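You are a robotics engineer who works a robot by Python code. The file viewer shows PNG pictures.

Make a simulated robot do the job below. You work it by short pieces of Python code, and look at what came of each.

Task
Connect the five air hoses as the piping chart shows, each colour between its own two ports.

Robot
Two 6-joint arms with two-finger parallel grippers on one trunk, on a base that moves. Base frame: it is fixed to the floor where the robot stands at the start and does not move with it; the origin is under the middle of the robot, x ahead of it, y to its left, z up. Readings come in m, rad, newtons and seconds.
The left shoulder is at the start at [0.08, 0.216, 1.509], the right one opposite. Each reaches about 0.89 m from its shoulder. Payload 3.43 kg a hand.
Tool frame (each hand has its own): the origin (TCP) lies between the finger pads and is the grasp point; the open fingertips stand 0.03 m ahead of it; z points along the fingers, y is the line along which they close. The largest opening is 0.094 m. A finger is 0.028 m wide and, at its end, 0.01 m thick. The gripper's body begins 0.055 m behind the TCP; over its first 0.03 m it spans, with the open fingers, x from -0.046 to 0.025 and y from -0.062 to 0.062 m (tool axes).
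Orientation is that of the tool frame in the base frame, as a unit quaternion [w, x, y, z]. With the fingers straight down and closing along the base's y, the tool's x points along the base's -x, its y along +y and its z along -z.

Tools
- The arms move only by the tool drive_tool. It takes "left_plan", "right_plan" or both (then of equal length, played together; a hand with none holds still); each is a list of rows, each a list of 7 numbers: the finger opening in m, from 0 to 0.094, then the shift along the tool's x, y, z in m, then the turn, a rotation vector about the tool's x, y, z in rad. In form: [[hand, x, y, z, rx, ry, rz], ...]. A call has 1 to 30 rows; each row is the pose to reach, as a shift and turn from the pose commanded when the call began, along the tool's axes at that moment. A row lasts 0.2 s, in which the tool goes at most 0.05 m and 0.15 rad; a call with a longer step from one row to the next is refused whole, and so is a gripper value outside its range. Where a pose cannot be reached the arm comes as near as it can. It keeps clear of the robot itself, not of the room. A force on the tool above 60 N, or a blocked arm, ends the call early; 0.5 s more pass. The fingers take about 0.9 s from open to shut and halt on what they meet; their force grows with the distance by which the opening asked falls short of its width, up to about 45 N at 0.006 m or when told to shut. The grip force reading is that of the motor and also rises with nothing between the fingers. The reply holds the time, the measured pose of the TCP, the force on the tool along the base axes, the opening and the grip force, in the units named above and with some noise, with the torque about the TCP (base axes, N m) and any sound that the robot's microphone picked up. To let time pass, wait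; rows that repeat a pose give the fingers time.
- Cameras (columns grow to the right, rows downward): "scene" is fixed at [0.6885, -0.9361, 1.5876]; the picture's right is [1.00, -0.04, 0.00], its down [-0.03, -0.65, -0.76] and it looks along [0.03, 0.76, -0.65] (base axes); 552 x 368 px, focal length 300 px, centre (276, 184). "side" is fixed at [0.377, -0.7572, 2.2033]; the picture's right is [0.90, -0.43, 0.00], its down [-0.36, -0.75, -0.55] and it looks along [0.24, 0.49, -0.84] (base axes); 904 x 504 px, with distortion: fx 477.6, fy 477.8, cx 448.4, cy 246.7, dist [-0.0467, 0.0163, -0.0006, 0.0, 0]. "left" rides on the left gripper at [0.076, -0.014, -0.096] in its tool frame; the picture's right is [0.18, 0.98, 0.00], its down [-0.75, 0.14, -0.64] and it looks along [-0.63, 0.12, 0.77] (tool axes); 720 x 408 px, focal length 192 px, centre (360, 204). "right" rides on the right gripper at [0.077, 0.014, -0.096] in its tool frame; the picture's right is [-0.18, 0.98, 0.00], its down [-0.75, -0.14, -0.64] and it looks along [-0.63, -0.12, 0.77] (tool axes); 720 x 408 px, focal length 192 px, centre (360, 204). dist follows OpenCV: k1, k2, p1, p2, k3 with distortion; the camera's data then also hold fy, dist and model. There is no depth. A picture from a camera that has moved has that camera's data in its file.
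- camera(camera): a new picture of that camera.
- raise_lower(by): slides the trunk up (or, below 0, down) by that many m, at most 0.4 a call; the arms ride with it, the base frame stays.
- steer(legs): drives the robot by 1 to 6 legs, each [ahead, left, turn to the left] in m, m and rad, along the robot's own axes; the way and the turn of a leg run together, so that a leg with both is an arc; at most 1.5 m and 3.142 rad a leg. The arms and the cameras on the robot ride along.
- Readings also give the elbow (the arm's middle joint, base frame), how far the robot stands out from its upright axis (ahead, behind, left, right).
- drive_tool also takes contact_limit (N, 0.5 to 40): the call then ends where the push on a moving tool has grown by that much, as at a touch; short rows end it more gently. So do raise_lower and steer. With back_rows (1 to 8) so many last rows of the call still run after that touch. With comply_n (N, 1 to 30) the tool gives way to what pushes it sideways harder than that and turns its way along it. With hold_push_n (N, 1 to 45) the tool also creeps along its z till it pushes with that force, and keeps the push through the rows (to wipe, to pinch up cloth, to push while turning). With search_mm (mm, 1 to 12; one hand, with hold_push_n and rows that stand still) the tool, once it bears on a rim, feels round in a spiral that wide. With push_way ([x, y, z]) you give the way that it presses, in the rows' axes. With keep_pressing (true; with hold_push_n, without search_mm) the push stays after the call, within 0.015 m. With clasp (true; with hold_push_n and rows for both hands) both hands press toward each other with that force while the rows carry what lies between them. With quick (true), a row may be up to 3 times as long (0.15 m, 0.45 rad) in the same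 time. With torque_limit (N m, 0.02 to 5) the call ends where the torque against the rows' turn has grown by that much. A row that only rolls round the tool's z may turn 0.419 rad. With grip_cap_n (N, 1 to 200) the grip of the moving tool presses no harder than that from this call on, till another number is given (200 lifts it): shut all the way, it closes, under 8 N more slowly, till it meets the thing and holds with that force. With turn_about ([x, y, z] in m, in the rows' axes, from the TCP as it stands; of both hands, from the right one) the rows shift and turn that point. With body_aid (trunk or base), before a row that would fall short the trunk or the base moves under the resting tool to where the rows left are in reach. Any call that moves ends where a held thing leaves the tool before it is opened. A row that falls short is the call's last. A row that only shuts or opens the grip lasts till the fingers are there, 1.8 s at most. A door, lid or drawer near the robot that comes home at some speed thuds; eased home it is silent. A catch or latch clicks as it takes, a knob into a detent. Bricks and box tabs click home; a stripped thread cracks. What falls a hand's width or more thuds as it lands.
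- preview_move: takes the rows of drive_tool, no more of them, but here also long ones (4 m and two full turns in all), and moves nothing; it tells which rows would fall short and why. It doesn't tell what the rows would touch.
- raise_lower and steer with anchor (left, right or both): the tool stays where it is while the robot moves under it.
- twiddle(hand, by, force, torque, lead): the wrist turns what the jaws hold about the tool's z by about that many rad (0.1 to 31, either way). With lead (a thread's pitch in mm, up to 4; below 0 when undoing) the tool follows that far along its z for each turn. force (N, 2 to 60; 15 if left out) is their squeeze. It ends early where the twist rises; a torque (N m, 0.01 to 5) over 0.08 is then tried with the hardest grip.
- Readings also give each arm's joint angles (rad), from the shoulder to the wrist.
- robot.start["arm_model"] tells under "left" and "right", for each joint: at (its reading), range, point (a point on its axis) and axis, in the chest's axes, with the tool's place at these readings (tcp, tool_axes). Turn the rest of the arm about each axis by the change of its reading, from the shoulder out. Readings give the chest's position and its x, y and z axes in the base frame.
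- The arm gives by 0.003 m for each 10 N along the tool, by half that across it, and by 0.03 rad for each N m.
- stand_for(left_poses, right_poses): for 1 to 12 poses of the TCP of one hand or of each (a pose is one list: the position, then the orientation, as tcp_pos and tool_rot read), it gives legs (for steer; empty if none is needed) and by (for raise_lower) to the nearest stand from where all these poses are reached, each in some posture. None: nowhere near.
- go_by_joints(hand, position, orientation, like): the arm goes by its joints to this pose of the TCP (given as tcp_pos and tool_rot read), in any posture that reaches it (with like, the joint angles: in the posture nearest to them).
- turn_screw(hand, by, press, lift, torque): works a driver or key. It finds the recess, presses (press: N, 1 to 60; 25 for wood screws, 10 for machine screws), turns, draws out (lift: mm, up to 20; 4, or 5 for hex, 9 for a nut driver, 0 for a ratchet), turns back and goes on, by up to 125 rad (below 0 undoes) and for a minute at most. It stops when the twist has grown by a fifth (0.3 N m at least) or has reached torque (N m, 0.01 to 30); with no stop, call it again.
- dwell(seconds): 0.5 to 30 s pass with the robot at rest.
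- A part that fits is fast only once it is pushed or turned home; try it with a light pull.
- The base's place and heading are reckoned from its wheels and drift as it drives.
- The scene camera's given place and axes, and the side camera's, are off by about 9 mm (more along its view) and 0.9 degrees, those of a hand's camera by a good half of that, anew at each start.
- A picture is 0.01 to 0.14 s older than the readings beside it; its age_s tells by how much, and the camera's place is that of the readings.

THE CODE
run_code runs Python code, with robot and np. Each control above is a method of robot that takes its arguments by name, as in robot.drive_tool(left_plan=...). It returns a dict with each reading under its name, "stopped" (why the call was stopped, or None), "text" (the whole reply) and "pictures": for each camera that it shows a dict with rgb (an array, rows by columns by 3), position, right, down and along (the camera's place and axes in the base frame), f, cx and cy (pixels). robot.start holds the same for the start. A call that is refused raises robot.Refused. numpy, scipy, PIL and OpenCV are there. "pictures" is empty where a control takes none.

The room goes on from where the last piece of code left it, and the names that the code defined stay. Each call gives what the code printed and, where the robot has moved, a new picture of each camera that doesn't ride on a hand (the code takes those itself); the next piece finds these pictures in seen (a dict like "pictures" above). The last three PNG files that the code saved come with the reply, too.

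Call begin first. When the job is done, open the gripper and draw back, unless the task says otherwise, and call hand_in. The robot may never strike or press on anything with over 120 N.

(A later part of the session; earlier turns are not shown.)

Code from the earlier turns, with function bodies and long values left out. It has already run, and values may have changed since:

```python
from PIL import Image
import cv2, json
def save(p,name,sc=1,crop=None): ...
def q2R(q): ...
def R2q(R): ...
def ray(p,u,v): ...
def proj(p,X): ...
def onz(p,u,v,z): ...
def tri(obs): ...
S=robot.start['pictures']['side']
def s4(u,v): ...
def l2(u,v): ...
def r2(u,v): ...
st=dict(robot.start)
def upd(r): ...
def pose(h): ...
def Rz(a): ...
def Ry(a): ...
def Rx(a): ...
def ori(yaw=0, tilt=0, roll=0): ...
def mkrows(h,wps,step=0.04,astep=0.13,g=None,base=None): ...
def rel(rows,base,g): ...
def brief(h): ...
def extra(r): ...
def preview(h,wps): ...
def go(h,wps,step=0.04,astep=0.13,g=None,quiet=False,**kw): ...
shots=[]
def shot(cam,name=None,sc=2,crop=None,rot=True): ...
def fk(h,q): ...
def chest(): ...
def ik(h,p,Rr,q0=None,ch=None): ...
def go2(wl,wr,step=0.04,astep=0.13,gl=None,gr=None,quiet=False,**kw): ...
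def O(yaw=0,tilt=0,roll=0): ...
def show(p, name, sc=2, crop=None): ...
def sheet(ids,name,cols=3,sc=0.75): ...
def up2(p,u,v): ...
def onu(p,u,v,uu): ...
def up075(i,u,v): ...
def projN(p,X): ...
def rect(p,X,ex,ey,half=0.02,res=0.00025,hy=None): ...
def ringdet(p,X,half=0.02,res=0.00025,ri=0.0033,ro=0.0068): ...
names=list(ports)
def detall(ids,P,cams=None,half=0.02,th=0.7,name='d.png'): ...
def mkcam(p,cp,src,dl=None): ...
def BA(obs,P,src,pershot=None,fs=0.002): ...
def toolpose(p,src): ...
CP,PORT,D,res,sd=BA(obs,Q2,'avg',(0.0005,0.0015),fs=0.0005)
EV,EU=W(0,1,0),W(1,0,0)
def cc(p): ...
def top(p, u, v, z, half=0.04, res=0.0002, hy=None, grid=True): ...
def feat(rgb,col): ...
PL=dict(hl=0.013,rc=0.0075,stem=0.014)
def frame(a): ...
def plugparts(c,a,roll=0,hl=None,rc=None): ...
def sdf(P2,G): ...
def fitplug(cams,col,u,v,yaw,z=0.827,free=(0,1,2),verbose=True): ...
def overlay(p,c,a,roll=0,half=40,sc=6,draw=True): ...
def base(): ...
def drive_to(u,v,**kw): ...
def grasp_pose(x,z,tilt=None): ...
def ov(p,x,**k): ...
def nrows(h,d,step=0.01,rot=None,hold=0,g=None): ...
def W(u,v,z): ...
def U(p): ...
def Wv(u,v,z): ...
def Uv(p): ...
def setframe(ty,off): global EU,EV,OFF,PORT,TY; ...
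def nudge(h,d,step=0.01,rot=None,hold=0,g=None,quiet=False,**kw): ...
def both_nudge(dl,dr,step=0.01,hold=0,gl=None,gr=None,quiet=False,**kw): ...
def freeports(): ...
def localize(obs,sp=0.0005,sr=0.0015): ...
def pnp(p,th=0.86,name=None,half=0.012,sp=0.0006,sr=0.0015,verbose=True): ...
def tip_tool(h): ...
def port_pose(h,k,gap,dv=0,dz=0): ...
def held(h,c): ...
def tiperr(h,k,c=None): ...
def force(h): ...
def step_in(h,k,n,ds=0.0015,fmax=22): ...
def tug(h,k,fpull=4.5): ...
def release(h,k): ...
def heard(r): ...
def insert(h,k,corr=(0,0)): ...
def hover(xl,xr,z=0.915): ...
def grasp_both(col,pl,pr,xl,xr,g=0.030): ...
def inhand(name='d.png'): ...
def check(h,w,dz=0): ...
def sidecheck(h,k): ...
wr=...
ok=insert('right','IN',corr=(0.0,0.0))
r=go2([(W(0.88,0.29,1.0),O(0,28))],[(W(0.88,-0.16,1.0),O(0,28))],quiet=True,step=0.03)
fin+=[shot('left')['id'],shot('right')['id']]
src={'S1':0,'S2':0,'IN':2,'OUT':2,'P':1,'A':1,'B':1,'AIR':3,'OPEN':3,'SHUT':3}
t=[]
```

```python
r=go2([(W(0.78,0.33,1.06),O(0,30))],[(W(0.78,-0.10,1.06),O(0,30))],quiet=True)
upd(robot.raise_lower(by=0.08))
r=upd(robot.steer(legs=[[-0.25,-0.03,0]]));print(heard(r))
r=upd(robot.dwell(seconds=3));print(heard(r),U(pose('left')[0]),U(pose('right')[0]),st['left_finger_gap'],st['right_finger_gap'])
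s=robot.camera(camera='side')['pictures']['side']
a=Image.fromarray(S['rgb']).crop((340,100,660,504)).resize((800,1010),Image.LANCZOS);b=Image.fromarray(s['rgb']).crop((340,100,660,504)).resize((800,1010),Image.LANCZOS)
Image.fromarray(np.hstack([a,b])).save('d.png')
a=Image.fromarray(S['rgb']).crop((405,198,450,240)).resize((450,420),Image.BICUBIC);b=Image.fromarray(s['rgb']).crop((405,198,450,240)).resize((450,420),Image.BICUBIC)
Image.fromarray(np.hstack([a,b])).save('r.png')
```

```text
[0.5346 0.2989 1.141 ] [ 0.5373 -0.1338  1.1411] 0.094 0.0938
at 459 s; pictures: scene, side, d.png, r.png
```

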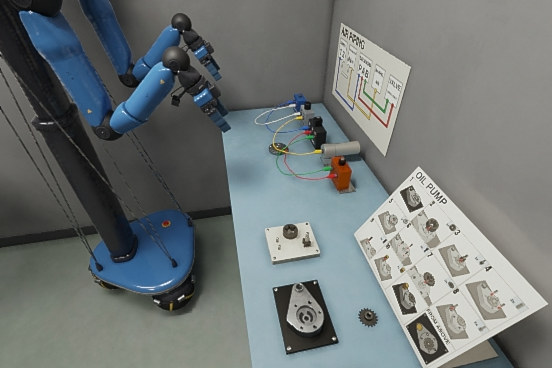

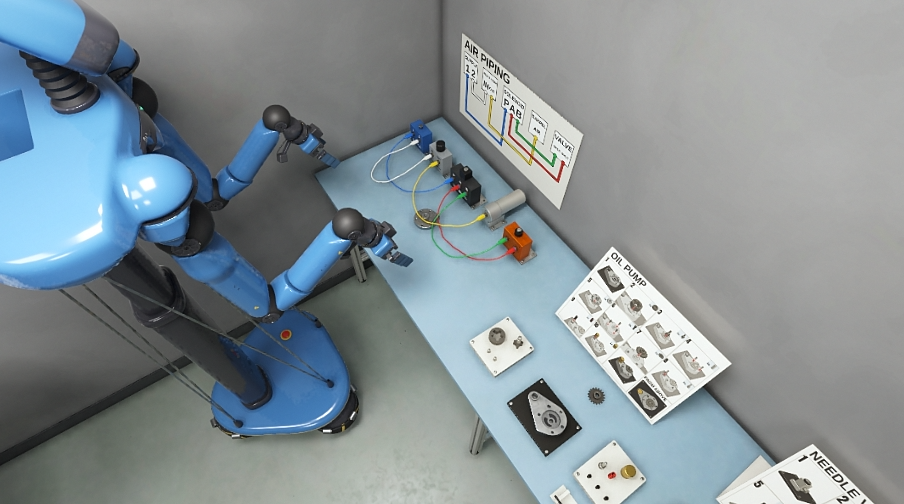

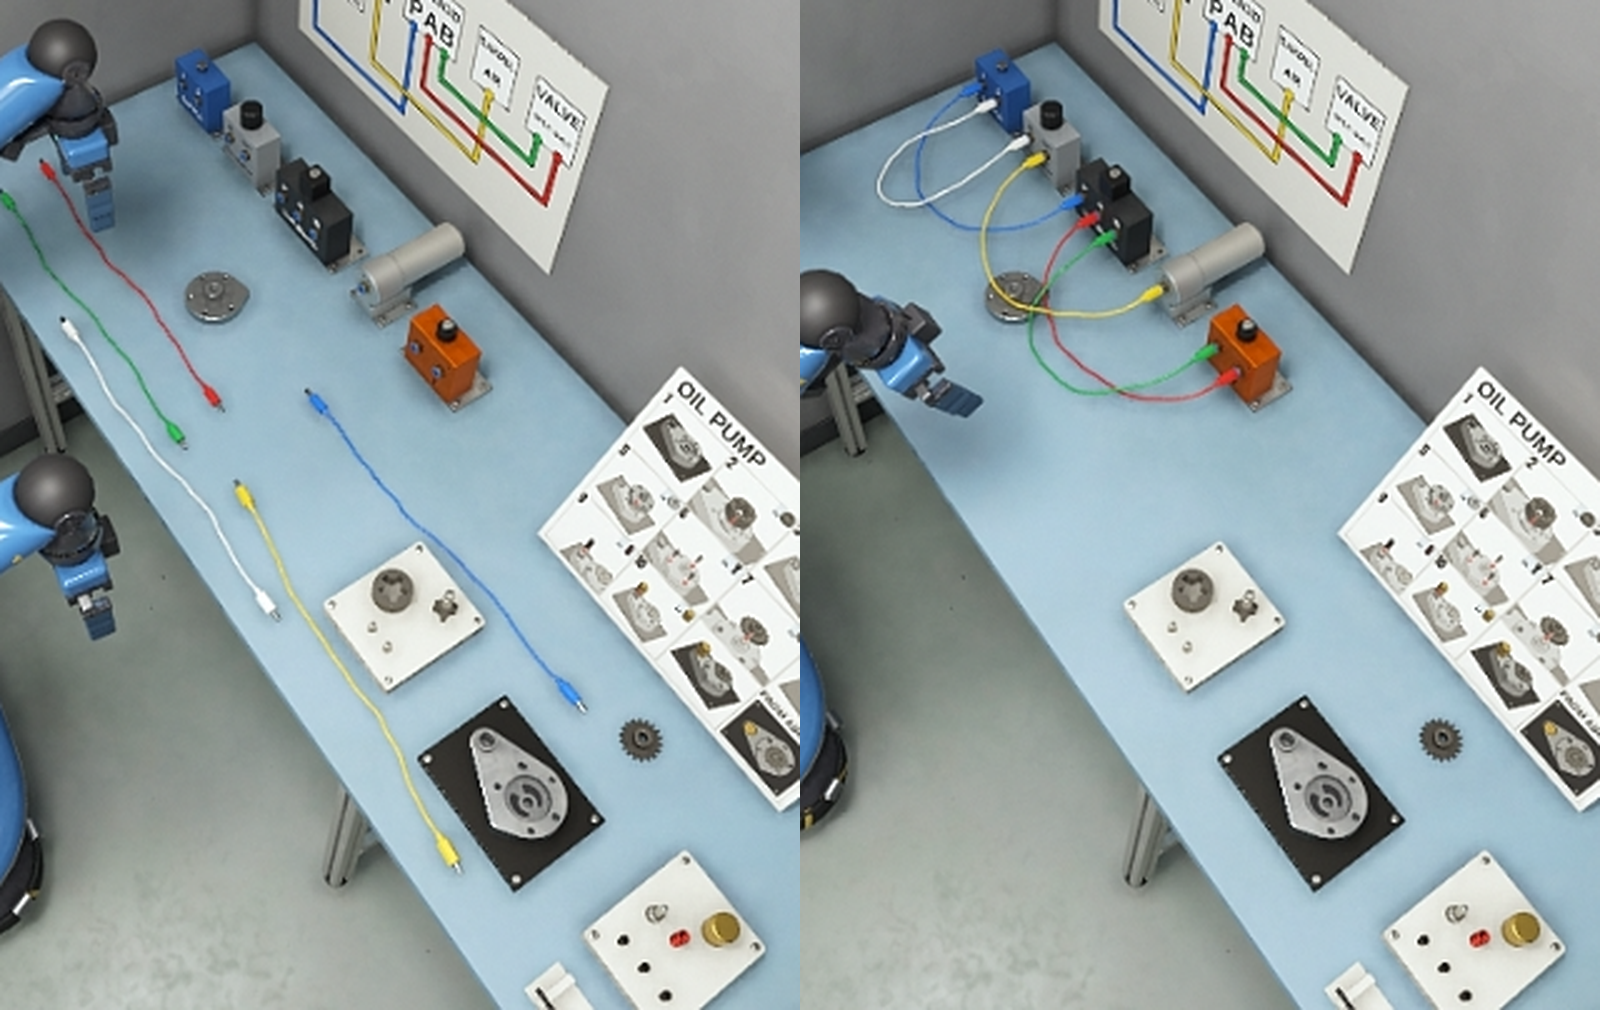

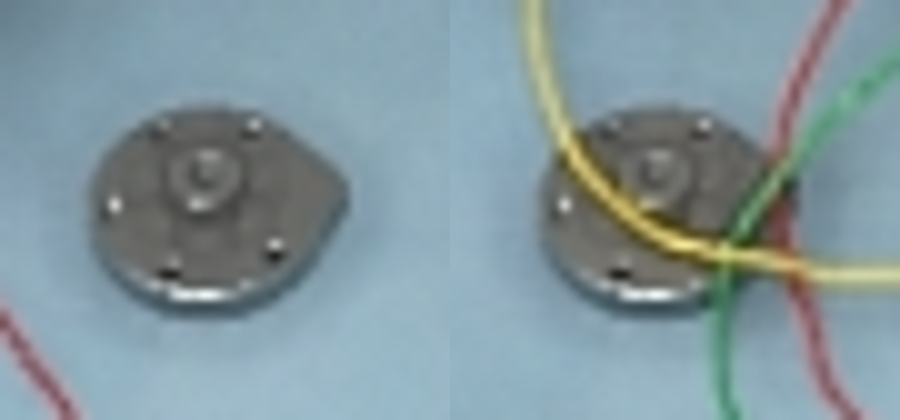

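Request:
hand_in()

```text
Handed in.
```

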